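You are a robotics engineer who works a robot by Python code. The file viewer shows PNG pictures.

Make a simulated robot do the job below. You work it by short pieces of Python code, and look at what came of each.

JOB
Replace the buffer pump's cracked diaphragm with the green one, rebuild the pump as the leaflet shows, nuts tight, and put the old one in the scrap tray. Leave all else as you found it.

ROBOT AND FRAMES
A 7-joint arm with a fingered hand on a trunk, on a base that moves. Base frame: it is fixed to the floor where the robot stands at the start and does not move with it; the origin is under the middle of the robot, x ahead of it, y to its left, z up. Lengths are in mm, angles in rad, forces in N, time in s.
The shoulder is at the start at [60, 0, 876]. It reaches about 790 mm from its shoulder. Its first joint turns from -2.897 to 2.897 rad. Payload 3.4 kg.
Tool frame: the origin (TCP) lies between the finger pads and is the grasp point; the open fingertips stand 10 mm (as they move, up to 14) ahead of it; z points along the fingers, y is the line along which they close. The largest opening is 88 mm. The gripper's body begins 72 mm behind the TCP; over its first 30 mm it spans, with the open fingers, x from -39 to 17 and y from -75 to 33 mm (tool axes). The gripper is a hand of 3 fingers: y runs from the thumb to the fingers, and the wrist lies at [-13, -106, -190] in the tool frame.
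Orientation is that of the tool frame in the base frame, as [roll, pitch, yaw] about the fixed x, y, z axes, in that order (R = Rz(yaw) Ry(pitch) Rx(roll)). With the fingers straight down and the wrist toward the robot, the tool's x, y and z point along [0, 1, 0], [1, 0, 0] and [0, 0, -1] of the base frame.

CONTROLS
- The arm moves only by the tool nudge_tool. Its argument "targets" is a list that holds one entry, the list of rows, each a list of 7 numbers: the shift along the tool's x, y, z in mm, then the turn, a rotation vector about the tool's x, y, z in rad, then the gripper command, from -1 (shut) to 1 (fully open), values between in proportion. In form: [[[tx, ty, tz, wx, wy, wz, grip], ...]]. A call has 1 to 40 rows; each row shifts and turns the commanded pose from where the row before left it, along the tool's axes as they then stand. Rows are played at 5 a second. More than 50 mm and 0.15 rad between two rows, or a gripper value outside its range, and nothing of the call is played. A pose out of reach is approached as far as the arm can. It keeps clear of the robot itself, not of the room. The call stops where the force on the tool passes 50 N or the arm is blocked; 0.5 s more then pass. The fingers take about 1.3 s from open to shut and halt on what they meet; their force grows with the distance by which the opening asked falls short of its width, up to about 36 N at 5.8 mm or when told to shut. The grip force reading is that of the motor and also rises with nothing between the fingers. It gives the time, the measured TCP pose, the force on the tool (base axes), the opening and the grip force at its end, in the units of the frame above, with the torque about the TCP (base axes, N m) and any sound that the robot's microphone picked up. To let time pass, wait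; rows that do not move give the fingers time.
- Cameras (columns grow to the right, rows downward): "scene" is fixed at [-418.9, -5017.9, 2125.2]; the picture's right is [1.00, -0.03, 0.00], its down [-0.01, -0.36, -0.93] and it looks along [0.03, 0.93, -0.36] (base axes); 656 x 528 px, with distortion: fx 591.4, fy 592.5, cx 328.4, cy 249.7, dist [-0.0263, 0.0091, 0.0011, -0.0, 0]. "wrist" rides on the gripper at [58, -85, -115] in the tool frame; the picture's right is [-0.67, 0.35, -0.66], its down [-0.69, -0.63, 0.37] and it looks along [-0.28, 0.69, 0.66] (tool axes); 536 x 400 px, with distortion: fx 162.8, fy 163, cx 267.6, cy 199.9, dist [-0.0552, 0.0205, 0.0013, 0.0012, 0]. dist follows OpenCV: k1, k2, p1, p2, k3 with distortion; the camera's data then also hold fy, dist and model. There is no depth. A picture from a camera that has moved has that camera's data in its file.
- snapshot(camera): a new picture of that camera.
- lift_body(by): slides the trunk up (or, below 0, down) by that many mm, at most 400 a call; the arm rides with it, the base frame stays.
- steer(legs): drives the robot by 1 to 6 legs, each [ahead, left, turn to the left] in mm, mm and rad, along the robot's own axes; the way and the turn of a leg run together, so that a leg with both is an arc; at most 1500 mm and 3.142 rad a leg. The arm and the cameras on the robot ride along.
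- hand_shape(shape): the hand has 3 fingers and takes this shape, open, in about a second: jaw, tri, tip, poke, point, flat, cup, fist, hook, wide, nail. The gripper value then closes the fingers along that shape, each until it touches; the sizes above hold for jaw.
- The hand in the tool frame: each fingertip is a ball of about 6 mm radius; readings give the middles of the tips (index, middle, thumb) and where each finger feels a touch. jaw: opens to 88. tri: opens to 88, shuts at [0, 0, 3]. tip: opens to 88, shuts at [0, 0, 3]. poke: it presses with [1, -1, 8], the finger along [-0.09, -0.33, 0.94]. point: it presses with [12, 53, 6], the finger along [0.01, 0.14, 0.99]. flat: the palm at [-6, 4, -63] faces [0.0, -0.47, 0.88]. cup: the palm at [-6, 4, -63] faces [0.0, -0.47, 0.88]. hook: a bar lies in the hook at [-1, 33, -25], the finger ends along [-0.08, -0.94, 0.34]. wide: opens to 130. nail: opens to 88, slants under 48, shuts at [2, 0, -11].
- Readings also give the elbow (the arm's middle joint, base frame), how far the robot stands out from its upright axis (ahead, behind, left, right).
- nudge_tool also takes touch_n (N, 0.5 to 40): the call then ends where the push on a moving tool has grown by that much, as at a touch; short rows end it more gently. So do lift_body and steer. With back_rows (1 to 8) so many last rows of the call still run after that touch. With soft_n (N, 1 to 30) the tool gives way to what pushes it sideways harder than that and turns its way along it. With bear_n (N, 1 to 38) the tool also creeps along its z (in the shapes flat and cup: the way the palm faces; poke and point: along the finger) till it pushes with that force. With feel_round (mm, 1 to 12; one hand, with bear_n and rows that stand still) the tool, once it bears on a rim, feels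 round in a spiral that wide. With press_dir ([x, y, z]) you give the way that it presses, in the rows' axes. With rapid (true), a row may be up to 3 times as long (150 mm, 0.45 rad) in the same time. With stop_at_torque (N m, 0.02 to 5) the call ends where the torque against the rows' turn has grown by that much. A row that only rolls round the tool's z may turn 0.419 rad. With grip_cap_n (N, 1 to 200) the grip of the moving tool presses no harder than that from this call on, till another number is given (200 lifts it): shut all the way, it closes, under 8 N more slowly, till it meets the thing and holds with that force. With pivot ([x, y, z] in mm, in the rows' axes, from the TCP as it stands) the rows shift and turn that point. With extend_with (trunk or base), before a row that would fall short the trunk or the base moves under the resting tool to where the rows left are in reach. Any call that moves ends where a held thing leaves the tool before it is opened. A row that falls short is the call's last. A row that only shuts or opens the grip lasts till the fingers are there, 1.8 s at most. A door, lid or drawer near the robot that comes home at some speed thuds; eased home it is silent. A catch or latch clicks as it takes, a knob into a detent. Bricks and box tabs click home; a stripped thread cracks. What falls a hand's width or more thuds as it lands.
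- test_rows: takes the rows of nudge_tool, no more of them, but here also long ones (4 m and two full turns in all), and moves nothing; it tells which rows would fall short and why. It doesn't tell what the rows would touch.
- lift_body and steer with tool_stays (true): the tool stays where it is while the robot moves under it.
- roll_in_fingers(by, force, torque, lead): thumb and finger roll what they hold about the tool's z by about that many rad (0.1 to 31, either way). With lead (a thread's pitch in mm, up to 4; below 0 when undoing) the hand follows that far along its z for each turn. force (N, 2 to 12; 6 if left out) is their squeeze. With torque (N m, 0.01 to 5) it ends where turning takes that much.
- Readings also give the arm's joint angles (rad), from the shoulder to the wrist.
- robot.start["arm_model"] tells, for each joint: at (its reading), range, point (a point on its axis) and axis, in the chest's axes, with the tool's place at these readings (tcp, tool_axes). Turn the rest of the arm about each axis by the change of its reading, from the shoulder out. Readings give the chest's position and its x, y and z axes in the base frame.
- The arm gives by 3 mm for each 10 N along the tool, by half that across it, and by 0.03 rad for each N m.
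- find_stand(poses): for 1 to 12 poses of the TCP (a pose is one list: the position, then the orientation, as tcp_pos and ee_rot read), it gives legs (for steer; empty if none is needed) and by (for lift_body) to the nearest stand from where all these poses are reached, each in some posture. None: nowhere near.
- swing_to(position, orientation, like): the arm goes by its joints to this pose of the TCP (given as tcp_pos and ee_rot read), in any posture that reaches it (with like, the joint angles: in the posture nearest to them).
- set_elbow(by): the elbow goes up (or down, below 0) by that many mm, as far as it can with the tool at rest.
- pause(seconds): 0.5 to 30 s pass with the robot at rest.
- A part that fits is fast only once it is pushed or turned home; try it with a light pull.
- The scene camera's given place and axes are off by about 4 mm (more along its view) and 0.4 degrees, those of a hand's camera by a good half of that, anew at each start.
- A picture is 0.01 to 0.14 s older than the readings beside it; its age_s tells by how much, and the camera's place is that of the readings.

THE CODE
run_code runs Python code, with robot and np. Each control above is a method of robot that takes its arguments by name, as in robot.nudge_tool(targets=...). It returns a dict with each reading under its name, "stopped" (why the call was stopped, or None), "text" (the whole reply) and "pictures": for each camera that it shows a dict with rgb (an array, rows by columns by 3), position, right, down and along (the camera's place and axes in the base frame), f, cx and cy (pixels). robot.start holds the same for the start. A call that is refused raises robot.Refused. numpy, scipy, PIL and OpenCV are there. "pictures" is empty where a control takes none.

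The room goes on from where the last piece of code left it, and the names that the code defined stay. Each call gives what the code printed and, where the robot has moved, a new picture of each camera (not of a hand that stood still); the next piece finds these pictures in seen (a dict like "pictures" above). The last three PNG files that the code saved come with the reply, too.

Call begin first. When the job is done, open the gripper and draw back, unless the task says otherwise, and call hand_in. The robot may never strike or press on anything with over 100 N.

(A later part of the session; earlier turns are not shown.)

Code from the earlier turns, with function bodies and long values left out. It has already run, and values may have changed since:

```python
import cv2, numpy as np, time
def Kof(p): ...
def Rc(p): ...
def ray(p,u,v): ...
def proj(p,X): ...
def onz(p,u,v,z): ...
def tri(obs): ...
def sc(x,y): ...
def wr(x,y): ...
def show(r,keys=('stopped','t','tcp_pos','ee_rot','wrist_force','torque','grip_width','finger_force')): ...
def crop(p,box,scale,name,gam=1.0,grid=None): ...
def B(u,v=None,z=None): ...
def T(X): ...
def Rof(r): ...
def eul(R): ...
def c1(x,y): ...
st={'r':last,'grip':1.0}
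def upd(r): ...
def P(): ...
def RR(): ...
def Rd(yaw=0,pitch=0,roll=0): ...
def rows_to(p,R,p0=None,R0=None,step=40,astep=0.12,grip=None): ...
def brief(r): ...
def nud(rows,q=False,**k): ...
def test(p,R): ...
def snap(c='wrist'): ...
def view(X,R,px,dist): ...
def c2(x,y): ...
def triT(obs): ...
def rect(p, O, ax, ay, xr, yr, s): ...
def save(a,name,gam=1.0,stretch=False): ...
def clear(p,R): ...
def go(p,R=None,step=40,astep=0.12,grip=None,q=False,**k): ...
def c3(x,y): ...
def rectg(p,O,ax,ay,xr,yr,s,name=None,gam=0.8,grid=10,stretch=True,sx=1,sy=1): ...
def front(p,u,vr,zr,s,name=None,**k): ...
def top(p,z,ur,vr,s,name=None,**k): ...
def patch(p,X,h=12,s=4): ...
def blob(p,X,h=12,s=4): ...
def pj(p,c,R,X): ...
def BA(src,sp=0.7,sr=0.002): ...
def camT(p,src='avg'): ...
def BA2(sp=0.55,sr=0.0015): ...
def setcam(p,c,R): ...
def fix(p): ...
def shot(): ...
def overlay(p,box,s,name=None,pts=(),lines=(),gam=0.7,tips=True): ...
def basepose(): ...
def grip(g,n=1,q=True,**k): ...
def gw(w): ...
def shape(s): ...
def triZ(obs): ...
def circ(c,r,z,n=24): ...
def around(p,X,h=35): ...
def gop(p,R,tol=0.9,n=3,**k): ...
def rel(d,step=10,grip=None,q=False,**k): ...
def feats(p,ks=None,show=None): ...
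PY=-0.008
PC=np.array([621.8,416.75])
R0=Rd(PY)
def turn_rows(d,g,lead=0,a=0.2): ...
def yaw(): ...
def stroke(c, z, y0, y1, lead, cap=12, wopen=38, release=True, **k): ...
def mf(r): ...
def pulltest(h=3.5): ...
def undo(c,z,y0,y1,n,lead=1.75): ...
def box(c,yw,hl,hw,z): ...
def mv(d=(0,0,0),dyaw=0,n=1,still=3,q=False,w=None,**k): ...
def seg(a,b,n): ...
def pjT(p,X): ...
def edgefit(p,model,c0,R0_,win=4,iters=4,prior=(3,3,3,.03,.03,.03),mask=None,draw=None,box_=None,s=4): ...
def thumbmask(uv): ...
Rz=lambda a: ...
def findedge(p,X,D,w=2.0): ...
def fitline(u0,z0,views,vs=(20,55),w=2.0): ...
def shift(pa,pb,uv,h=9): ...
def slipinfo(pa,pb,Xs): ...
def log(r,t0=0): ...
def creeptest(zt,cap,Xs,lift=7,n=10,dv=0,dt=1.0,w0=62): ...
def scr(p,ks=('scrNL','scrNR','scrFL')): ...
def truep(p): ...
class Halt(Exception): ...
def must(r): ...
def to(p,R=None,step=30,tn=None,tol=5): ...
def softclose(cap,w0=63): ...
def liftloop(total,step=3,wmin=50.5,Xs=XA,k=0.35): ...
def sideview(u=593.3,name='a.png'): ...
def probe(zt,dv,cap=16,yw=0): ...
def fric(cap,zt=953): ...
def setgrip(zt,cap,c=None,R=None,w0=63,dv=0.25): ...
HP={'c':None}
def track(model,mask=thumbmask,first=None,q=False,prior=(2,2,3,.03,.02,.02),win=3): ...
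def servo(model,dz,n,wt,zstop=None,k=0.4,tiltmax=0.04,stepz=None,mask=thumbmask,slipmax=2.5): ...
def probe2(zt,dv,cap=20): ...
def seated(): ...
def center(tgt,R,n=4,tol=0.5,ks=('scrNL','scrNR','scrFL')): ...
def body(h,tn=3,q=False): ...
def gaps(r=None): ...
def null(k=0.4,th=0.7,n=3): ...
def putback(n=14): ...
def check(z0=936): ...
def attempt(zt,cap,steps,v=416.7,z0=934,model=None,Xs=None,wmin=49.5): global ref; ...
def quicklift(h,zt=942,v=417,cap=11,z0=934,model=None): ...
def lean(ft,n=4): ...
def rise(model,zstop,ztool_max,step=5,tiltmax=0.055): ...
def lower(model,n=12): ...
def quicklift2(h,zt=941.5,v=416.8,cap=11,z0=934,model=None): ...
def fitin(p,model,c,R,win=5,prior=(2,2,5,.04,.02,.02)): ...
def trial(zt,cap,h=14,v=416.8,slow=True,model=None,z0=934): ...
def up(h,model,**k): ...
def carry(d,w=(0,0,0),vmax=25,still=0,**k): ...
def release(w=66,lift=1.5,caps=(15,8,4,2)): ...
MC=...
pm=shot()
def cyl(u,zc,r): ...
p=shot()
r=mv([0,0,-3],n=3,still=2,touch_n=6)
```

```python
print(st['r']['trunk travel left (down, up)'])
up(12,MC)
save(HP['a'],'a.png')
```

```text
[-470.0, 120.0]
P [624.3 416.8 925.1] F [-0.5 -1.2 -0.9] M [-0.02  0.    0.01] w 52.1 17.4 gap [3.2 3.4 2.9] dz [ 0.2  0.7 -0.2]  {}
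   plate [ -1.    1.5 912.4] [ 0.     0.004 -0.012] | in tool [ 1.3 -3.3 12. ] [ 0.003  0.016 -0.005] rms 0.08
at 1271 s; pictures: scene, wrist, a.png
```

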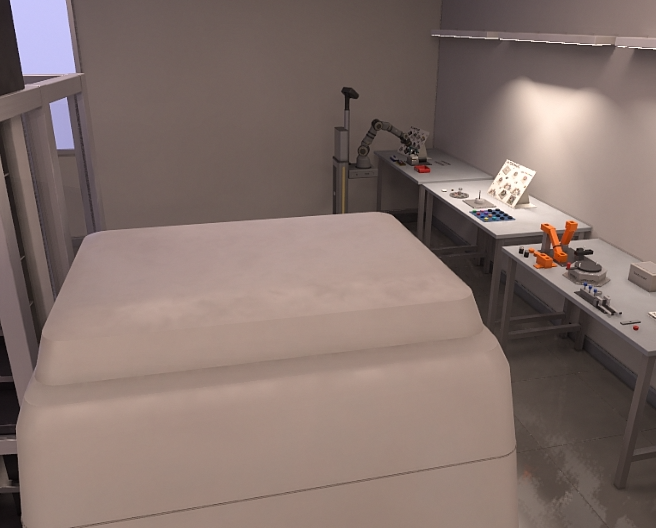

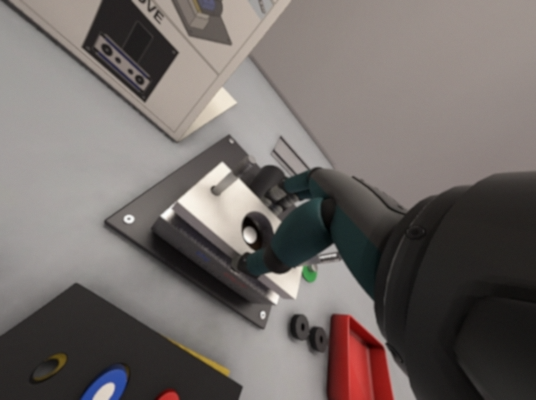

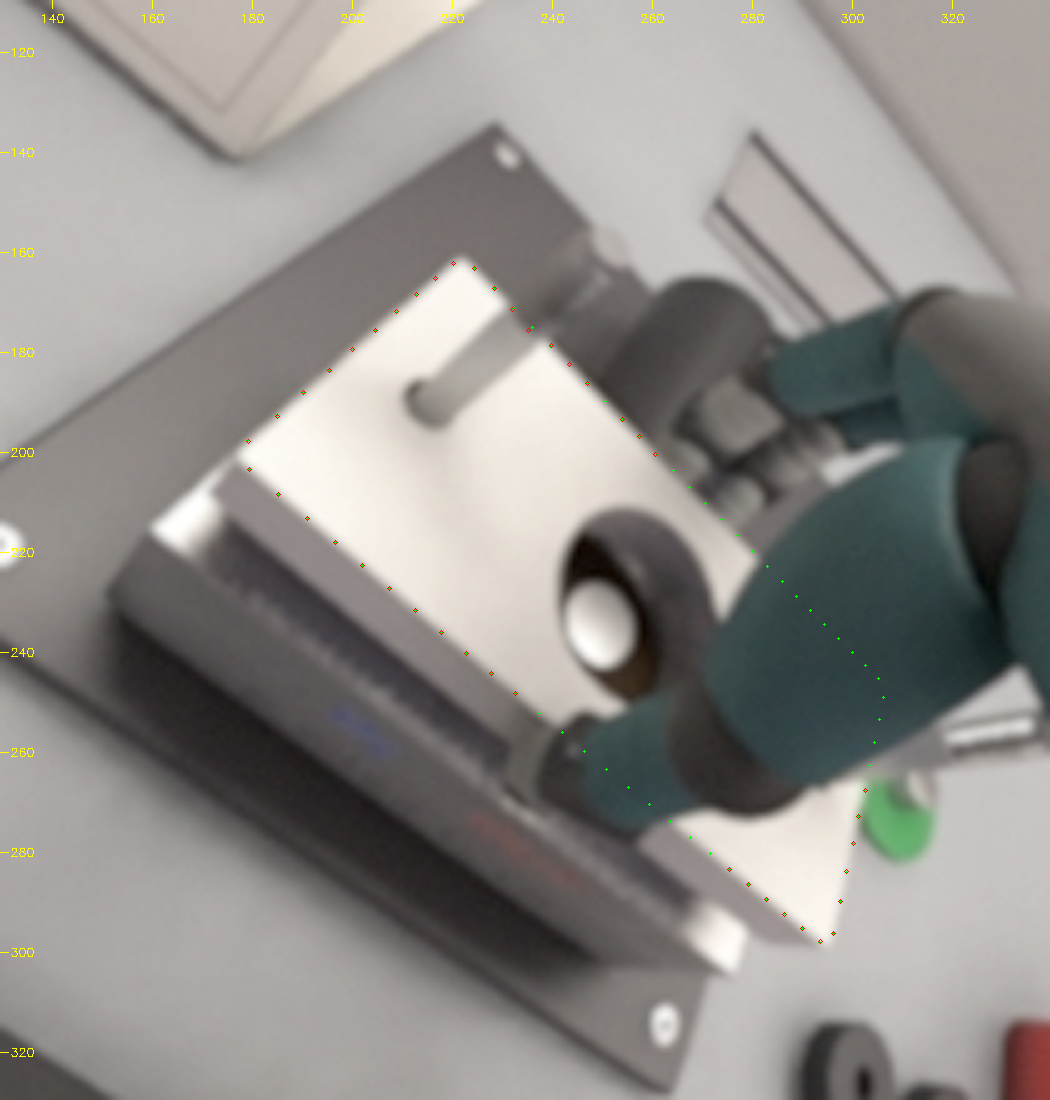

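```python
up(80,MC)
save(HP['a'],'a.png')
```

```text
P [ 623.7  417.4 1004.7] F [-0.5  0.2 -1.1] M [ 0.    0.   -0.03] w 52.1 18.2 gap [3.6 3.4 3.4] dz [-1.3  0.4  0.1]  {}
   plate [ -1.4   1.8 992.1] [ 0.002  0.019 -0.008] | in tool [ 1.2 -3.8 12.1] [ 0.006  0.031 -0.001] rms 0.05
at 1272 s; pictures: scene, wrist, a.png
```

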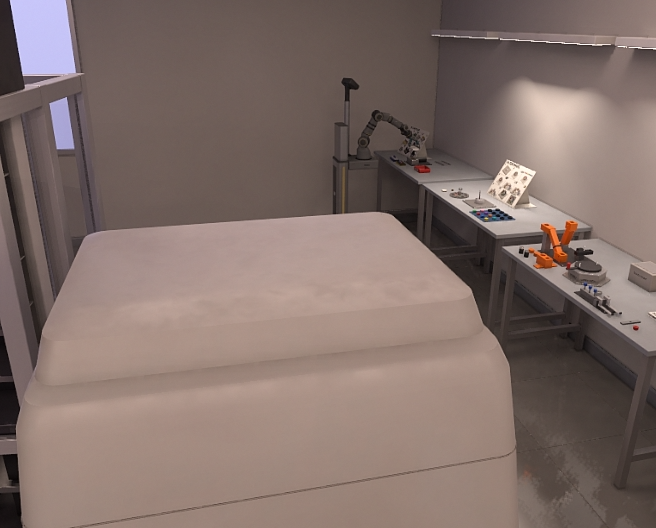

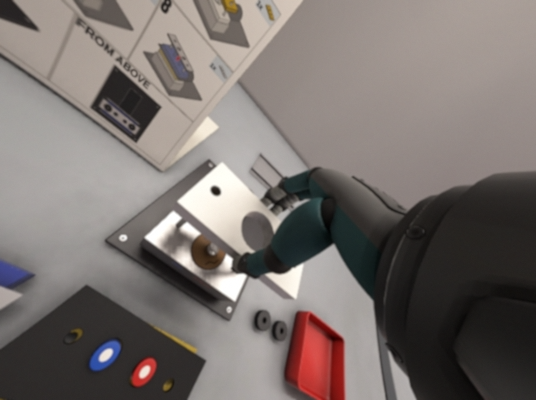

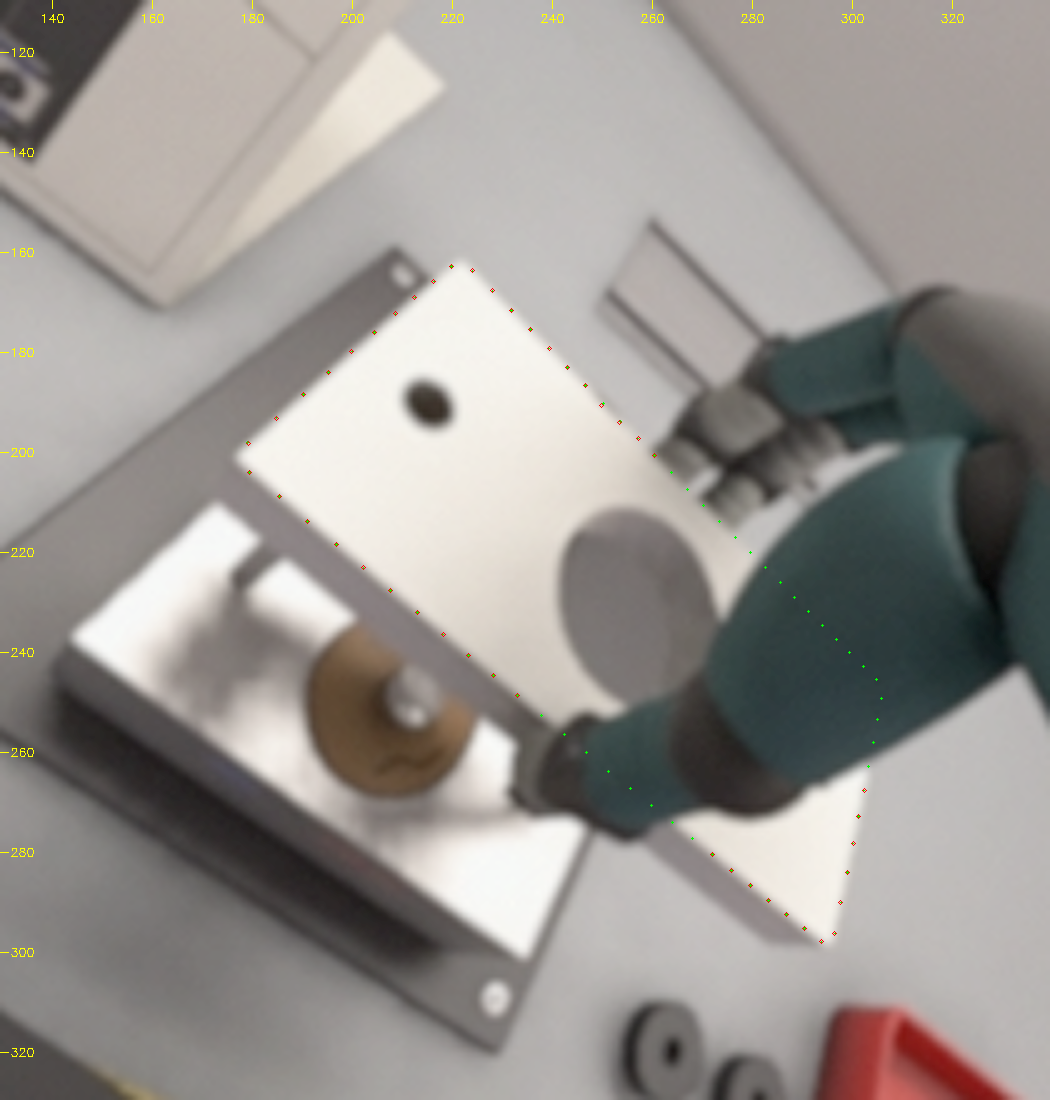

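```python
REFC=dict(p=HP['p'],c=HP['w'][0].copy(),R=HP['w'][1].copy(),s=scr(HP['p']));print(REFC['c'],REFC['s'])
must(carry([500-P()[0],250-P()[1],0],vmax=25))
up(-130,None)
up(-16,MC,touch_n=2.5)
r=upd(robot.pause(seconds=0.5));print(mf(r),P())
save(HP['a'],'a.png')
```

```text
[620.367 418.543 992.064] [-0.257  0.32 ]
P [ 500.3  250.5 1006.1] yaw -0.009 F [ 0.5  0.6 -1.2] w 52.0  {}
P [499.8 250.4 876.2] F [-0.4 -0.2 -1.4] M [-0.04 -0.    0.01] w 50.5 18.2 gap [4.5 3.3 3.1] dz [-0.5  0.  -0.9]  {}
STOP P [500.  250.6 864.7] F [-0.  -0.5 -1.5] M [ 0.03 -0.02 -0.02] w 50.2 17.9 gap [1.8 2.2 3.2] dz [-0.2  0.3  0.6] the force on the tool changed by as much as was asked; the commanded pose is now the measured one {}
   plate [-125.4 -164.9  851.7] [-0.     0.016 -0.017] | in tool [ 1.3 -3.9 11.9] [ 0.004  0.029 -0.01 ] rms 0.05
[-0.247  0.186 -1.49 ] [499.921 250.592 864.9  ]
at 1280 s; pictures: scene, wrist, a.png
```

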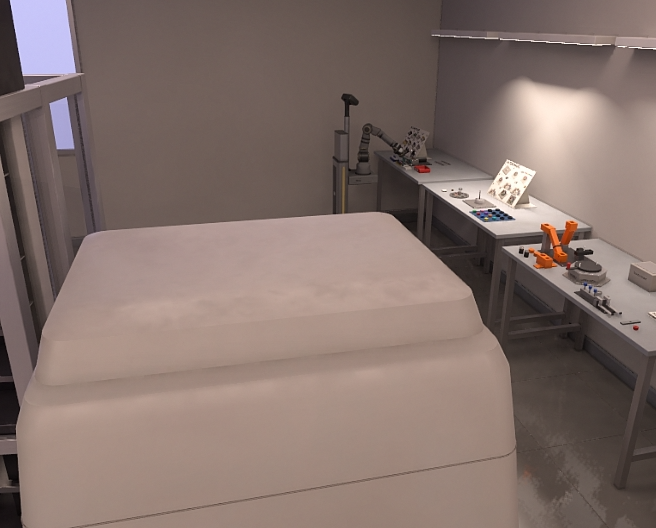

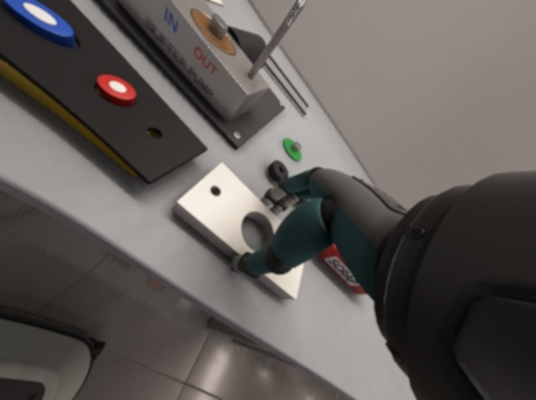

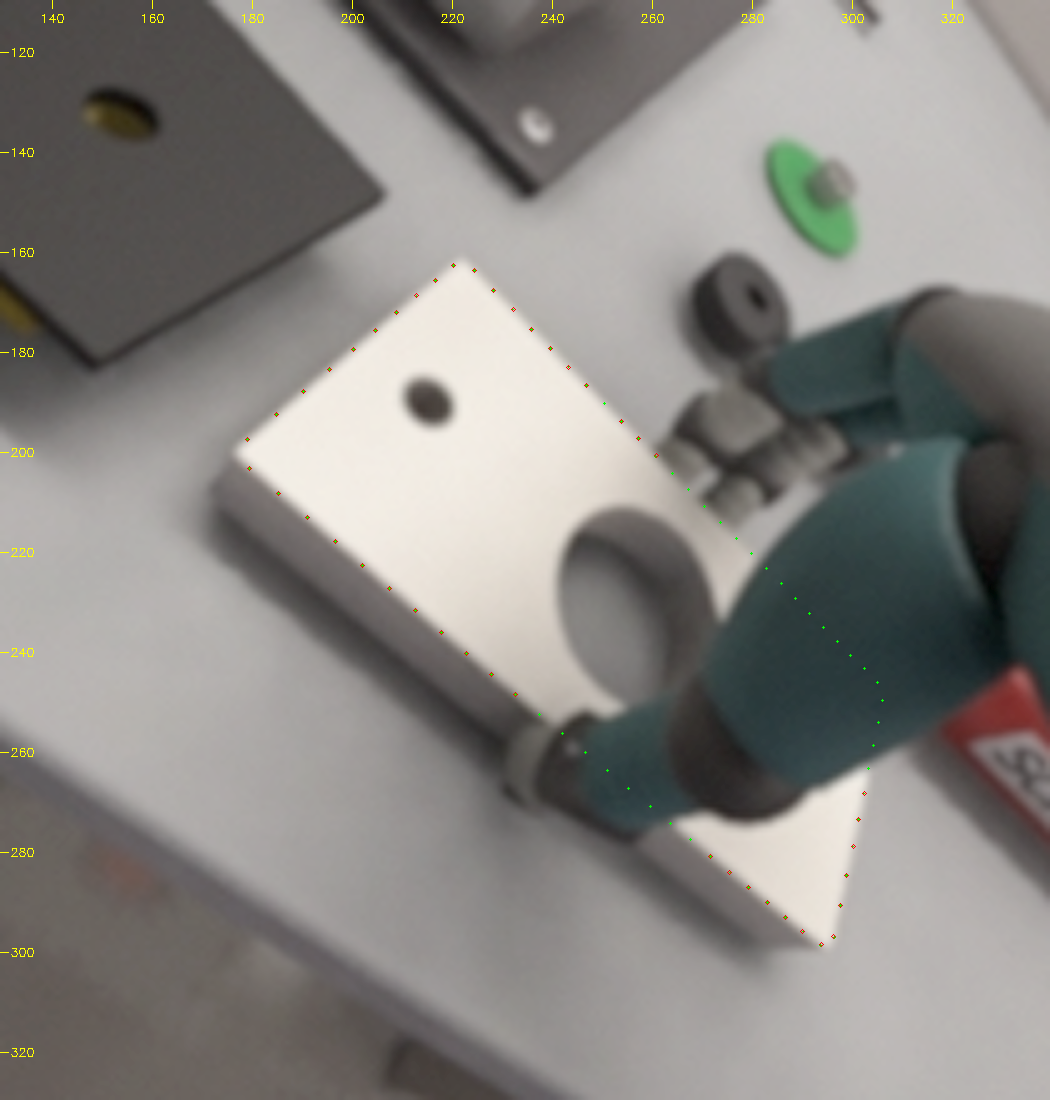

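```python
up(-1.5,None)
release()
c,R=track(MC);CHP=(c.copy(),R.copy())
up(140,None)
to([590,400,1010],Rd(-0.3))
pd1=shot();top(pd1,900,(575,670),(340,495),6,'a.png');print(scr(pd1))
to([630,400,1005],Rd(-0.3))
pd2=shot();top(pd2,900,(575,670),(340,495),6,'b.png');print(scr(pd2))
save(overlay(pd2,(130,170,270,310),7,tips=False),'c.png')
```

```text
P [500.  250.7 864.6] F [-0.6 -0.3  2.5] M [-0.04  0.03 -0.01] w 53.0 18.2 gap [2.3 3.1 4.5] dz [0.3 0.6 0.2]  {}
54.1 [ 0.1 -0.6  2.1]
open 65.4 [ 0.   0.4 -0.2] [499.7 251.8 862.9] {}
   plate [-126.1 -163.9  851.8] [-0.005  0.013 -0.007] | in tool [ 1.2 -4.6 11.7] [-0.     0.026  0.001] rms 0.04
P [ 500.7  251.8 1002.8] F [ 0.1 -1.5  1. ] M [-0.   -0.01  0.04] w 65.5 0.0 gap [nan nan nan] dz [nan nan nan]  {}
at [ 590.8  398.9 1009.8] yaw -0.296 w 65.5 0.1 F [ 0.7 -0.   0.5]
[0.192 0.525]
at [ 627.4  396.5 1005.1] yaw -0.304 w 65.5 0.0 F [-0.5 -0.7  0.3]
[-1.    -1.292]
at 1291 s; pictures: scene, wrist, a.png, b.png, c.png
```

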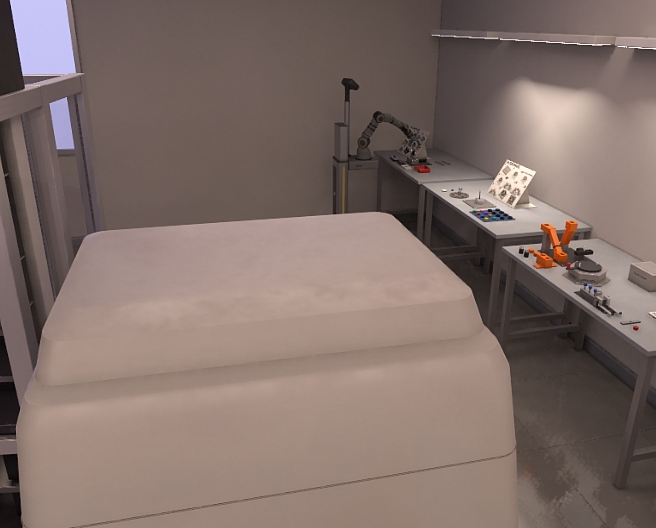

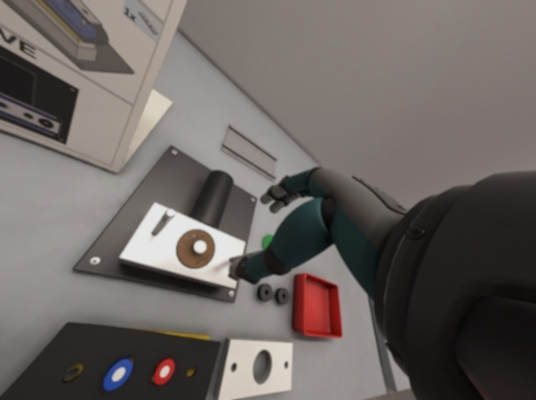

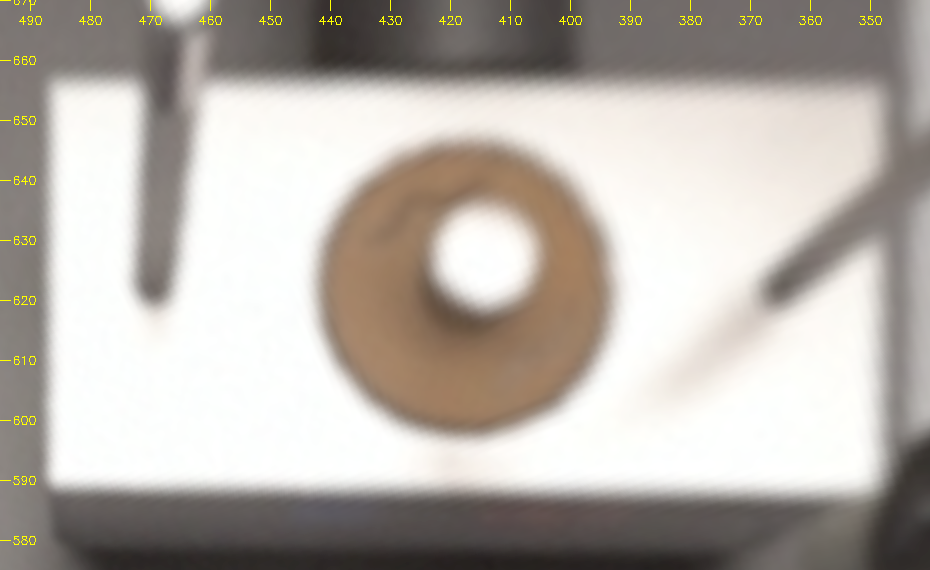

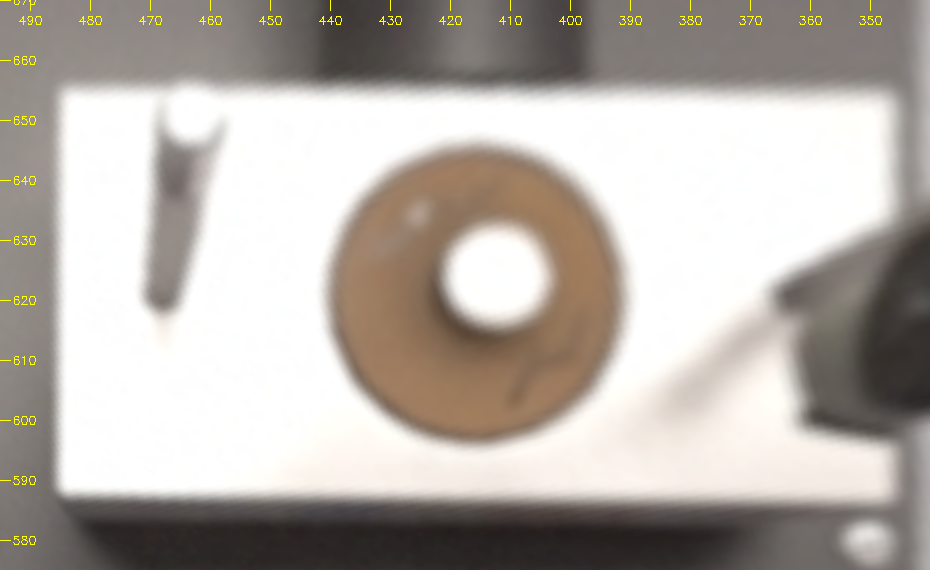

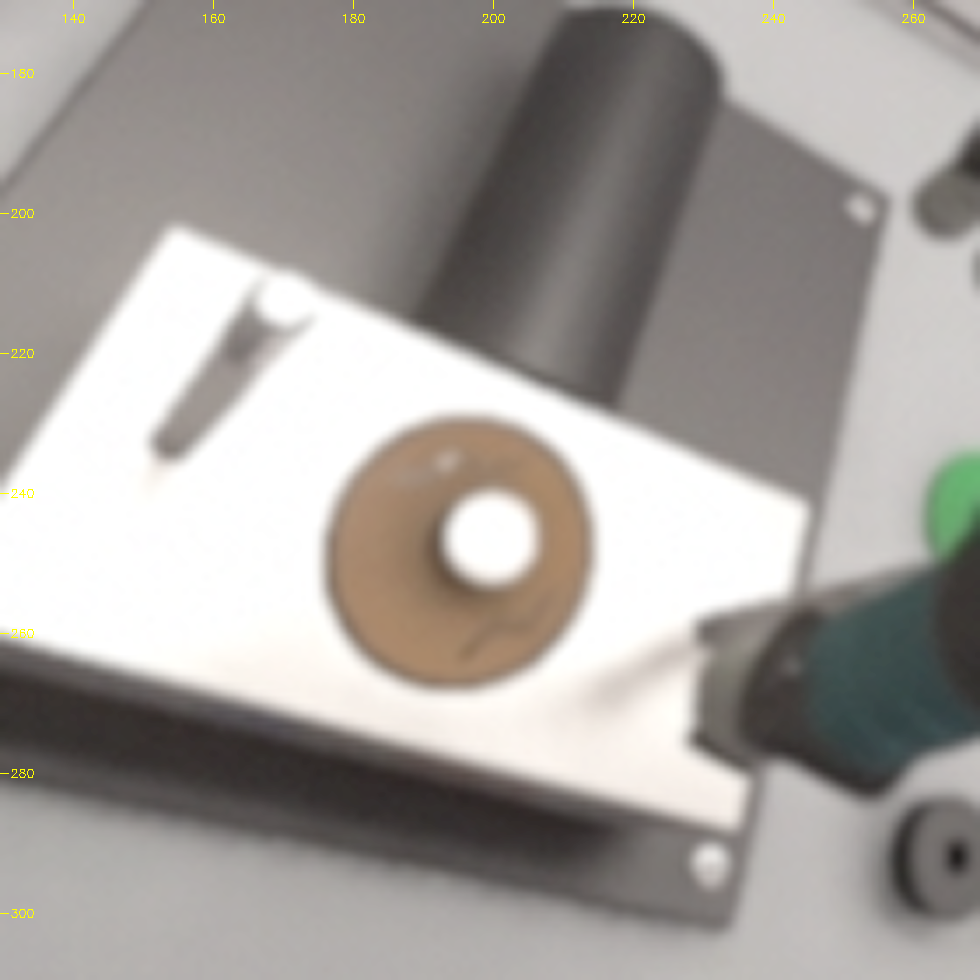

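```python
to([PC[0],417,1005],R0)
must(grip(gw(32),4))
up(-80,None)
center([PC[0]-1,PC[1],922],R0)
pk=shot()
save(overlay(pk,(180,150,320,300),7,lines=[circ(PC,8,911),circ(PC,24.5,900)]),'a.png')
up(-12,None,touch_n=2.5)
pk=shot();print(truep(pk))
save(overlay(pk,(180,150,320,300),7,lines=[circ(PC,8,911),circ(PC,24.5,900)]),'b.png')
```

```text
at [ 624.7  419.7 1006.1] yaw -0.004 w 65.5 0.0 F [0.5 0.3 0.7]
P [623.4 420.3 927.1] F [-0.  -0.2 -0.2] M [-0.02 -0.01  0.01] w 31.5 0.0 gap [nan nan nan] dz [nan nan nan]  {}
centred [620.6 416.8] 921.4 yaw -0.007
P [620.6 416.9 910.9] F [ 0.1 -0.5  1.6] M [ 0.01 -0.03 -0.03] w 31.6 0.0 gap [1.5 nan nan] dz [6.1 nan nan]  {}
[620.765 417.246]
at 1298 s; pictures: scene, wrist, a.png, b.png
```

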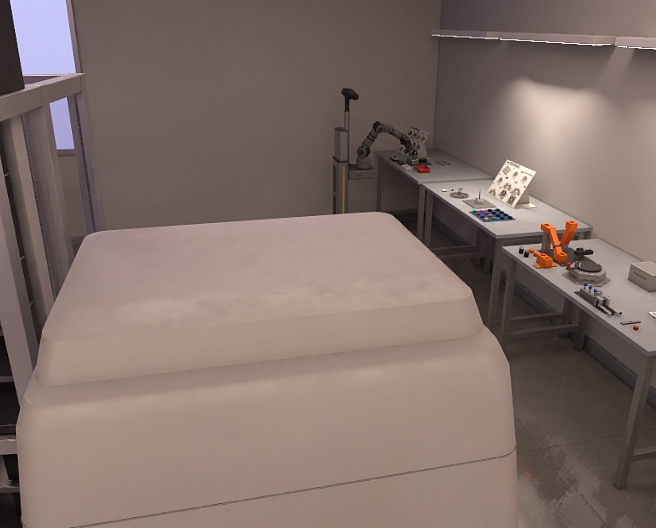

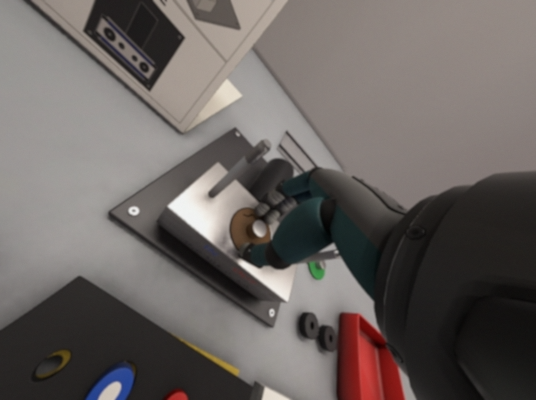

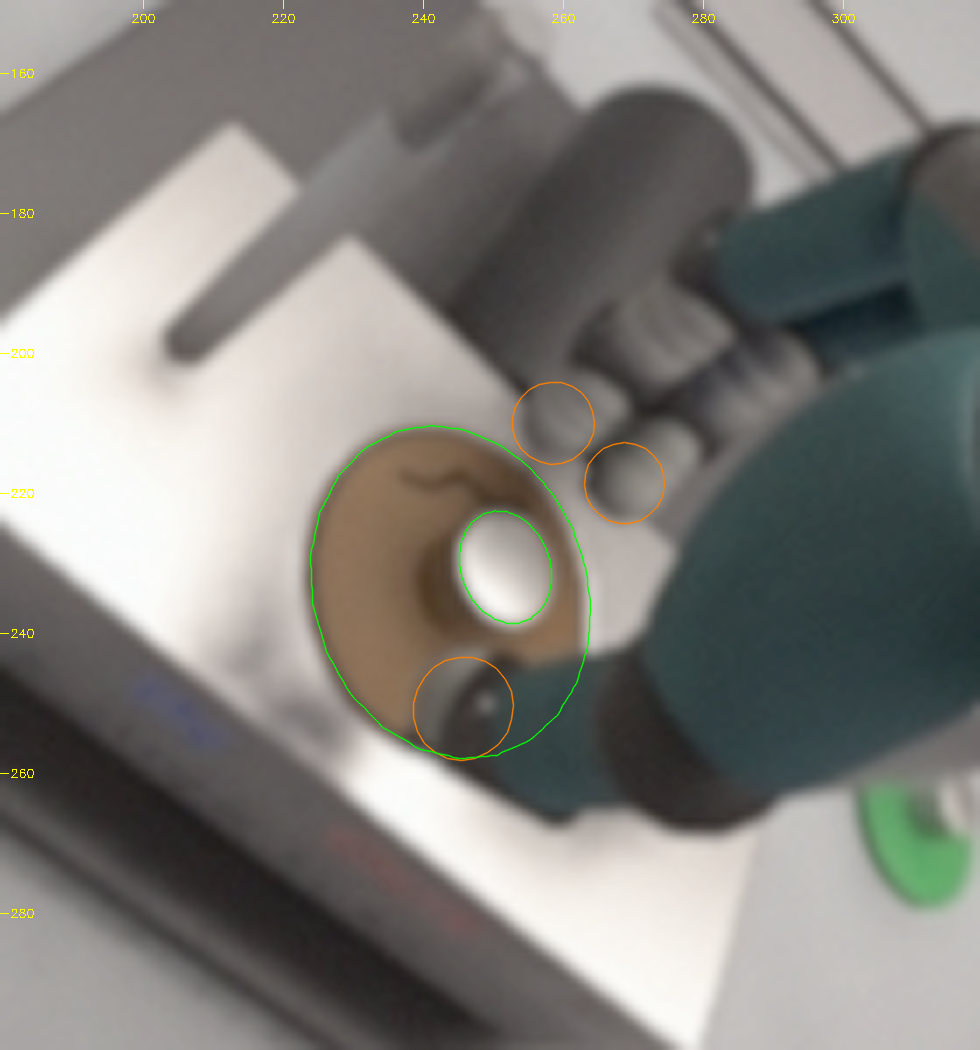

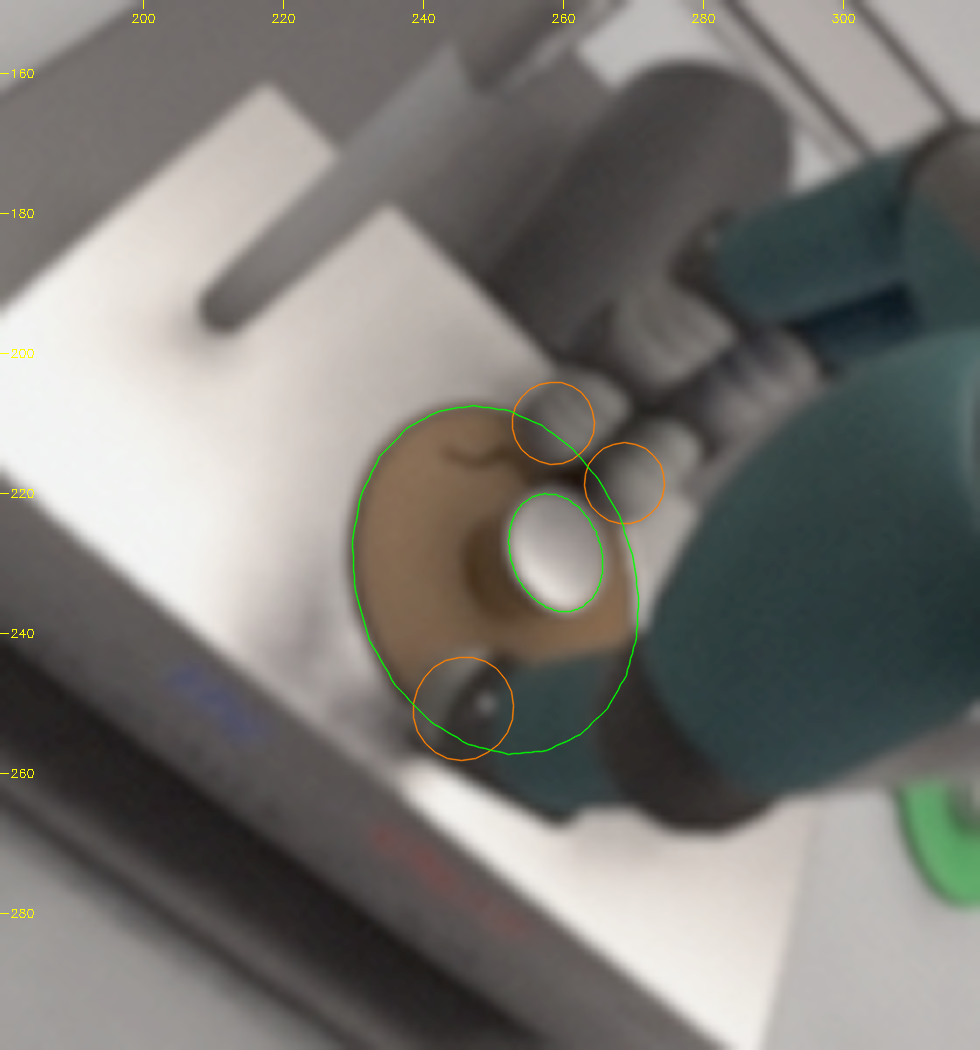

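```python
up(0.7,None)
must(grip(-1,4,grip_cap_n=5));must(grip(-1,3,grip_cap_n=8));log(st['r'])
pk0=shot()
up(15,None)
pk=shot()
save(overlay(pk,(180,150,320,300),7,tips=False,lines=[circ(PC,24.5,900)]),'a.png')
```

```text
P [620.  416.9 909.8] F [0.5 0.1 0.9] M [-0.    0.03  0.  ] w 32.8 0.0 gap [nan 0.5 nan] dz [nan 7.1 nan]  {}
t 1301.2 F [ 2.  -0.9  1.2] w 7.2 7.9 [[7.6, 9.5, 4.6], [-7.2, 8.6, 4.1], [0.2, -11.8, 2.6]] [[5.7, 8.2, 4.7], [-4.3, 6.0, 3.9], [1.3, -7.7, 2.1]]
P [620.6 417.  924.5] F [-0.6  0.5  0. ] M [ 0.    0.   -0.02] w 8.2 7.9 gap [3.3 4.1 3.2] dz [ 0.9  1.5 -0.6]  {}
at 1302 s; pictures: scene, wrist, a.png
```

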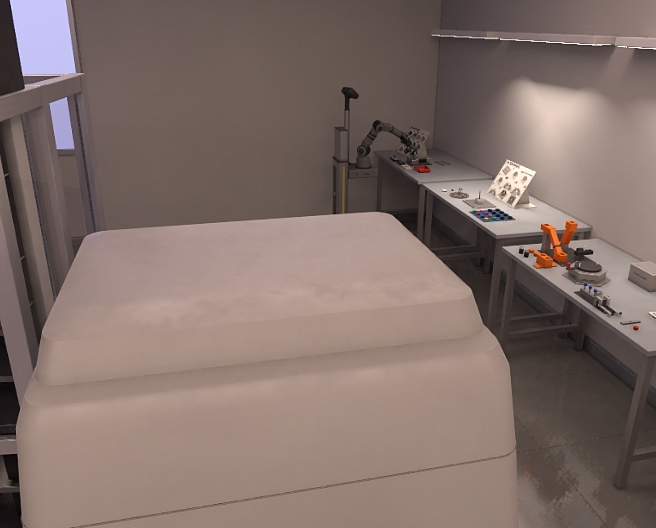

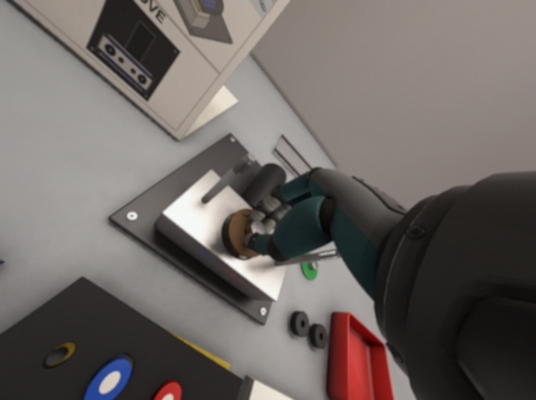

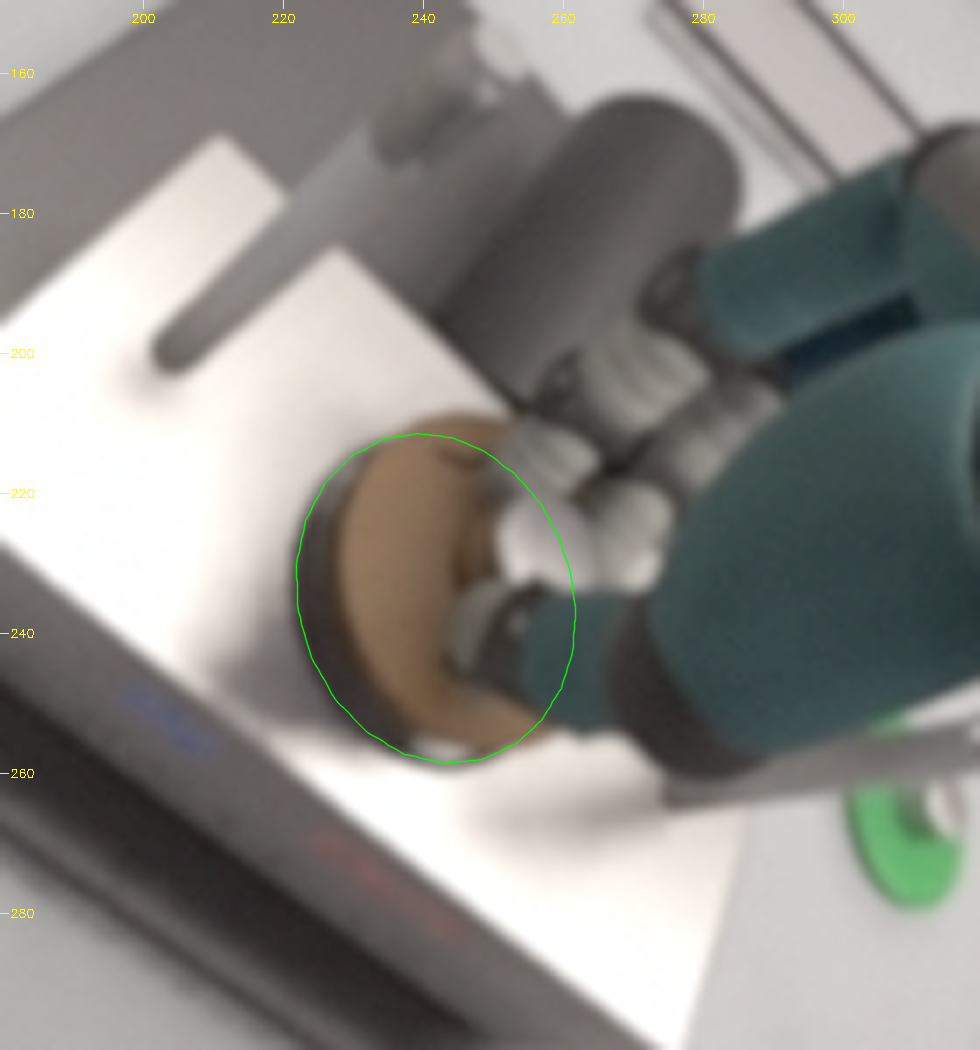

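```python
up(80,None)
must(carry([595-P()[0],102-P()[1],0],w=[0,0,-0.2],vmax=35))
up(-85,None)
p=shot();top(p,872,(500,690),(0,200),4.5,'a.png')
print(P(),st['r']['grip_width'])
```

```text
P [ 621.3  416.  1004.9] F [ 0.6  0.9 -0.6] M [-0.    0.03 -0.03] w 8.2 8.3 gap [2.9 3.7 4.1] dz [ 0.9 -0.4  0.2]  {}
P [ 590.6  102.1 1006.5] yaw -0.210 F [ 0.5 -0.6 -0.1] w 7.6  {}
P [592.  101.8 922.2] F [-0.2  0.4 -0.7] M [0.   0.   0.02] w 7.6 7.7 gap [3.2 3.8 3. ] dz [-0.1  0.8  0.6]  {}
[592.032 101.822 922.2  ] 7.6
at 1309 s; pictures: scene, wrist, a.png
```

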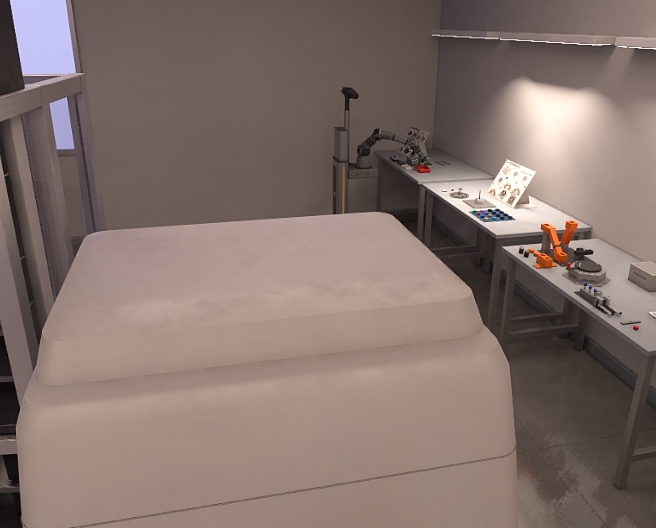

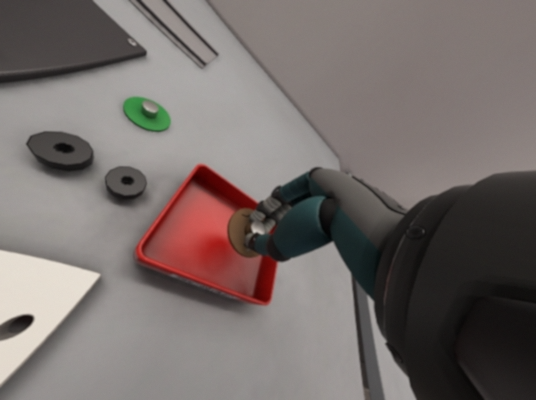

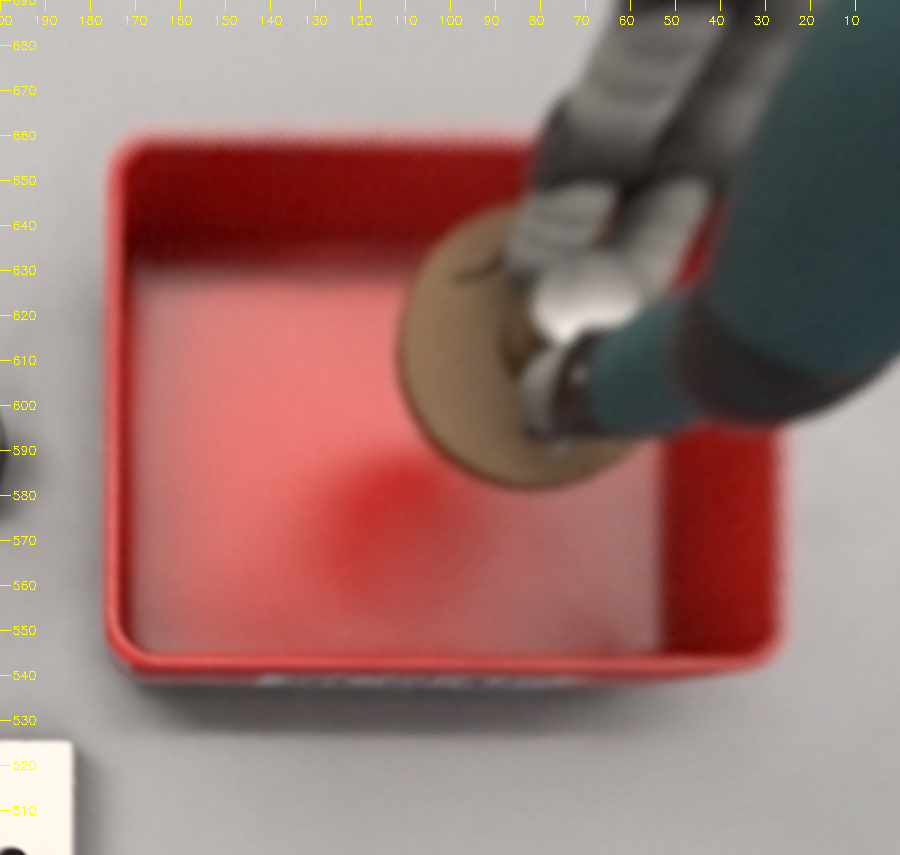

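```python
up(-40,None,touch_n=4)
up(-22,None,touch_n=2.5)
print(P())
assert P()[2]<872
must(grip(-1,2,grip_cap_n=3))
must(grip(gw(30),4))
up(60,None)
p=shot();top(p,856,(500,690),(0,200),4.5,'a.png')
```

```text
P [591.8 101.7 880. ] F [ 0.1 -0.3 -0.6] M [0.02 0.05 0.02] w 6.5 7.7 gap [3.9 2.4 3.4] dz [-0.3  0.6 -0.1]  {}
STOP P [592.4 102.2 868.9] F [0.8 0.2 1.7] M [-0.   -0.01  0.02] w 6.8 7.8 gap [3.3 2.9 4.2] dz [1.  0.9 1.3] the force on the tool changed by as much as was asked; the commanded pose is now the measured one {}
[592.409 102.151 868.9  ]
P [592.5  99.4 929.5] F [ 0.3 -0.6 -0.1] M [-0.    0.03  0.  ] w 30.1 0.0 gap [nan nan nan] dz [nan nan nan]  {}
at 1318 s; pictures: scene, wrist, a.png
```

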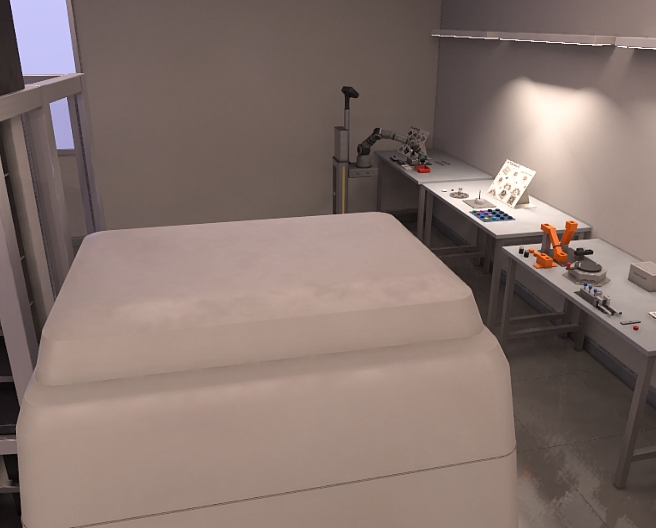

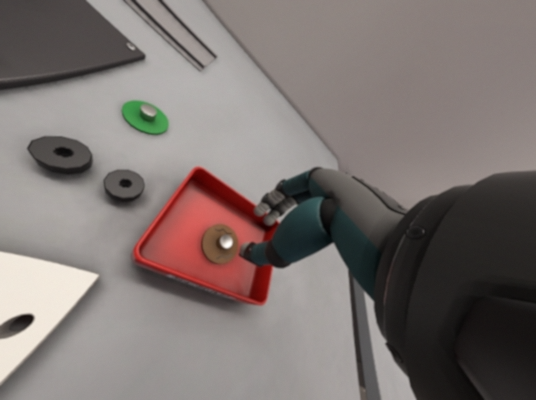

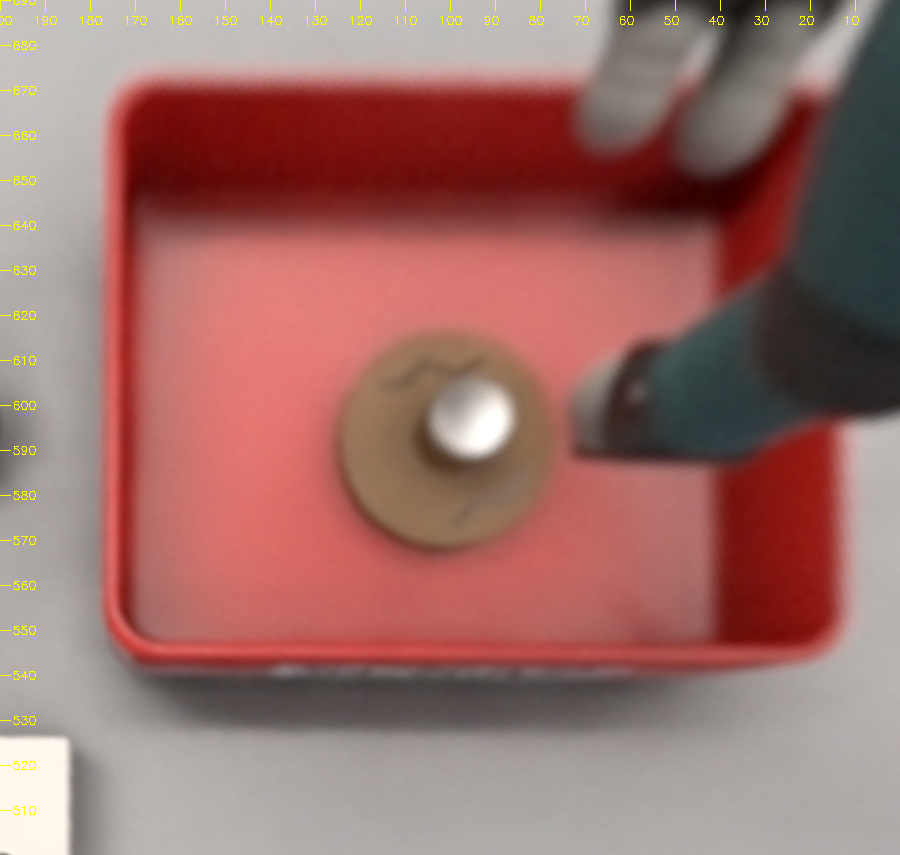

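```python
up(30,None)
to([690,256,945],Rd(0.3))
up(-55,None,touch_n=4)
pg=shot();top(pg,854,(650,730),(215,295),9,'a.png',grid=5)
MD=[(np.array([23*np.cos(a),23*np.sin(a),4.]),np.array([-np.sin(a),np.cos(a),0])) for a in np.linspace(0,2*np.pi,48,endpoint=False)]
save(overlay(pg,(180,150,320,300),7,lines=[circ([691,256],8,865),circ([691,256],23,854)]),'b.png')
```

```text
P [591.8 101.7 957.8] F [ 1.1 -0.  -0.1] M [-0.   -0.02 -0.01] w 30.1 0.0 gap [nan nan nan] dz [nan nan nan]  {}
at [690.4 255.5 947.8] yaw 0.299 w 30.1 0.2 F [ 0.4 -0.2 -0.2]
P [691.2 256.7 894.1] F [ 0.1  0.2 -0.7] M [ 0.04  0.01 -0.04] w 30.1 0.1 gap [nan nan nan] dz [nan nan nan]  {}
at 1325 s; pictures: scene, wrist, a.png, b.png
```

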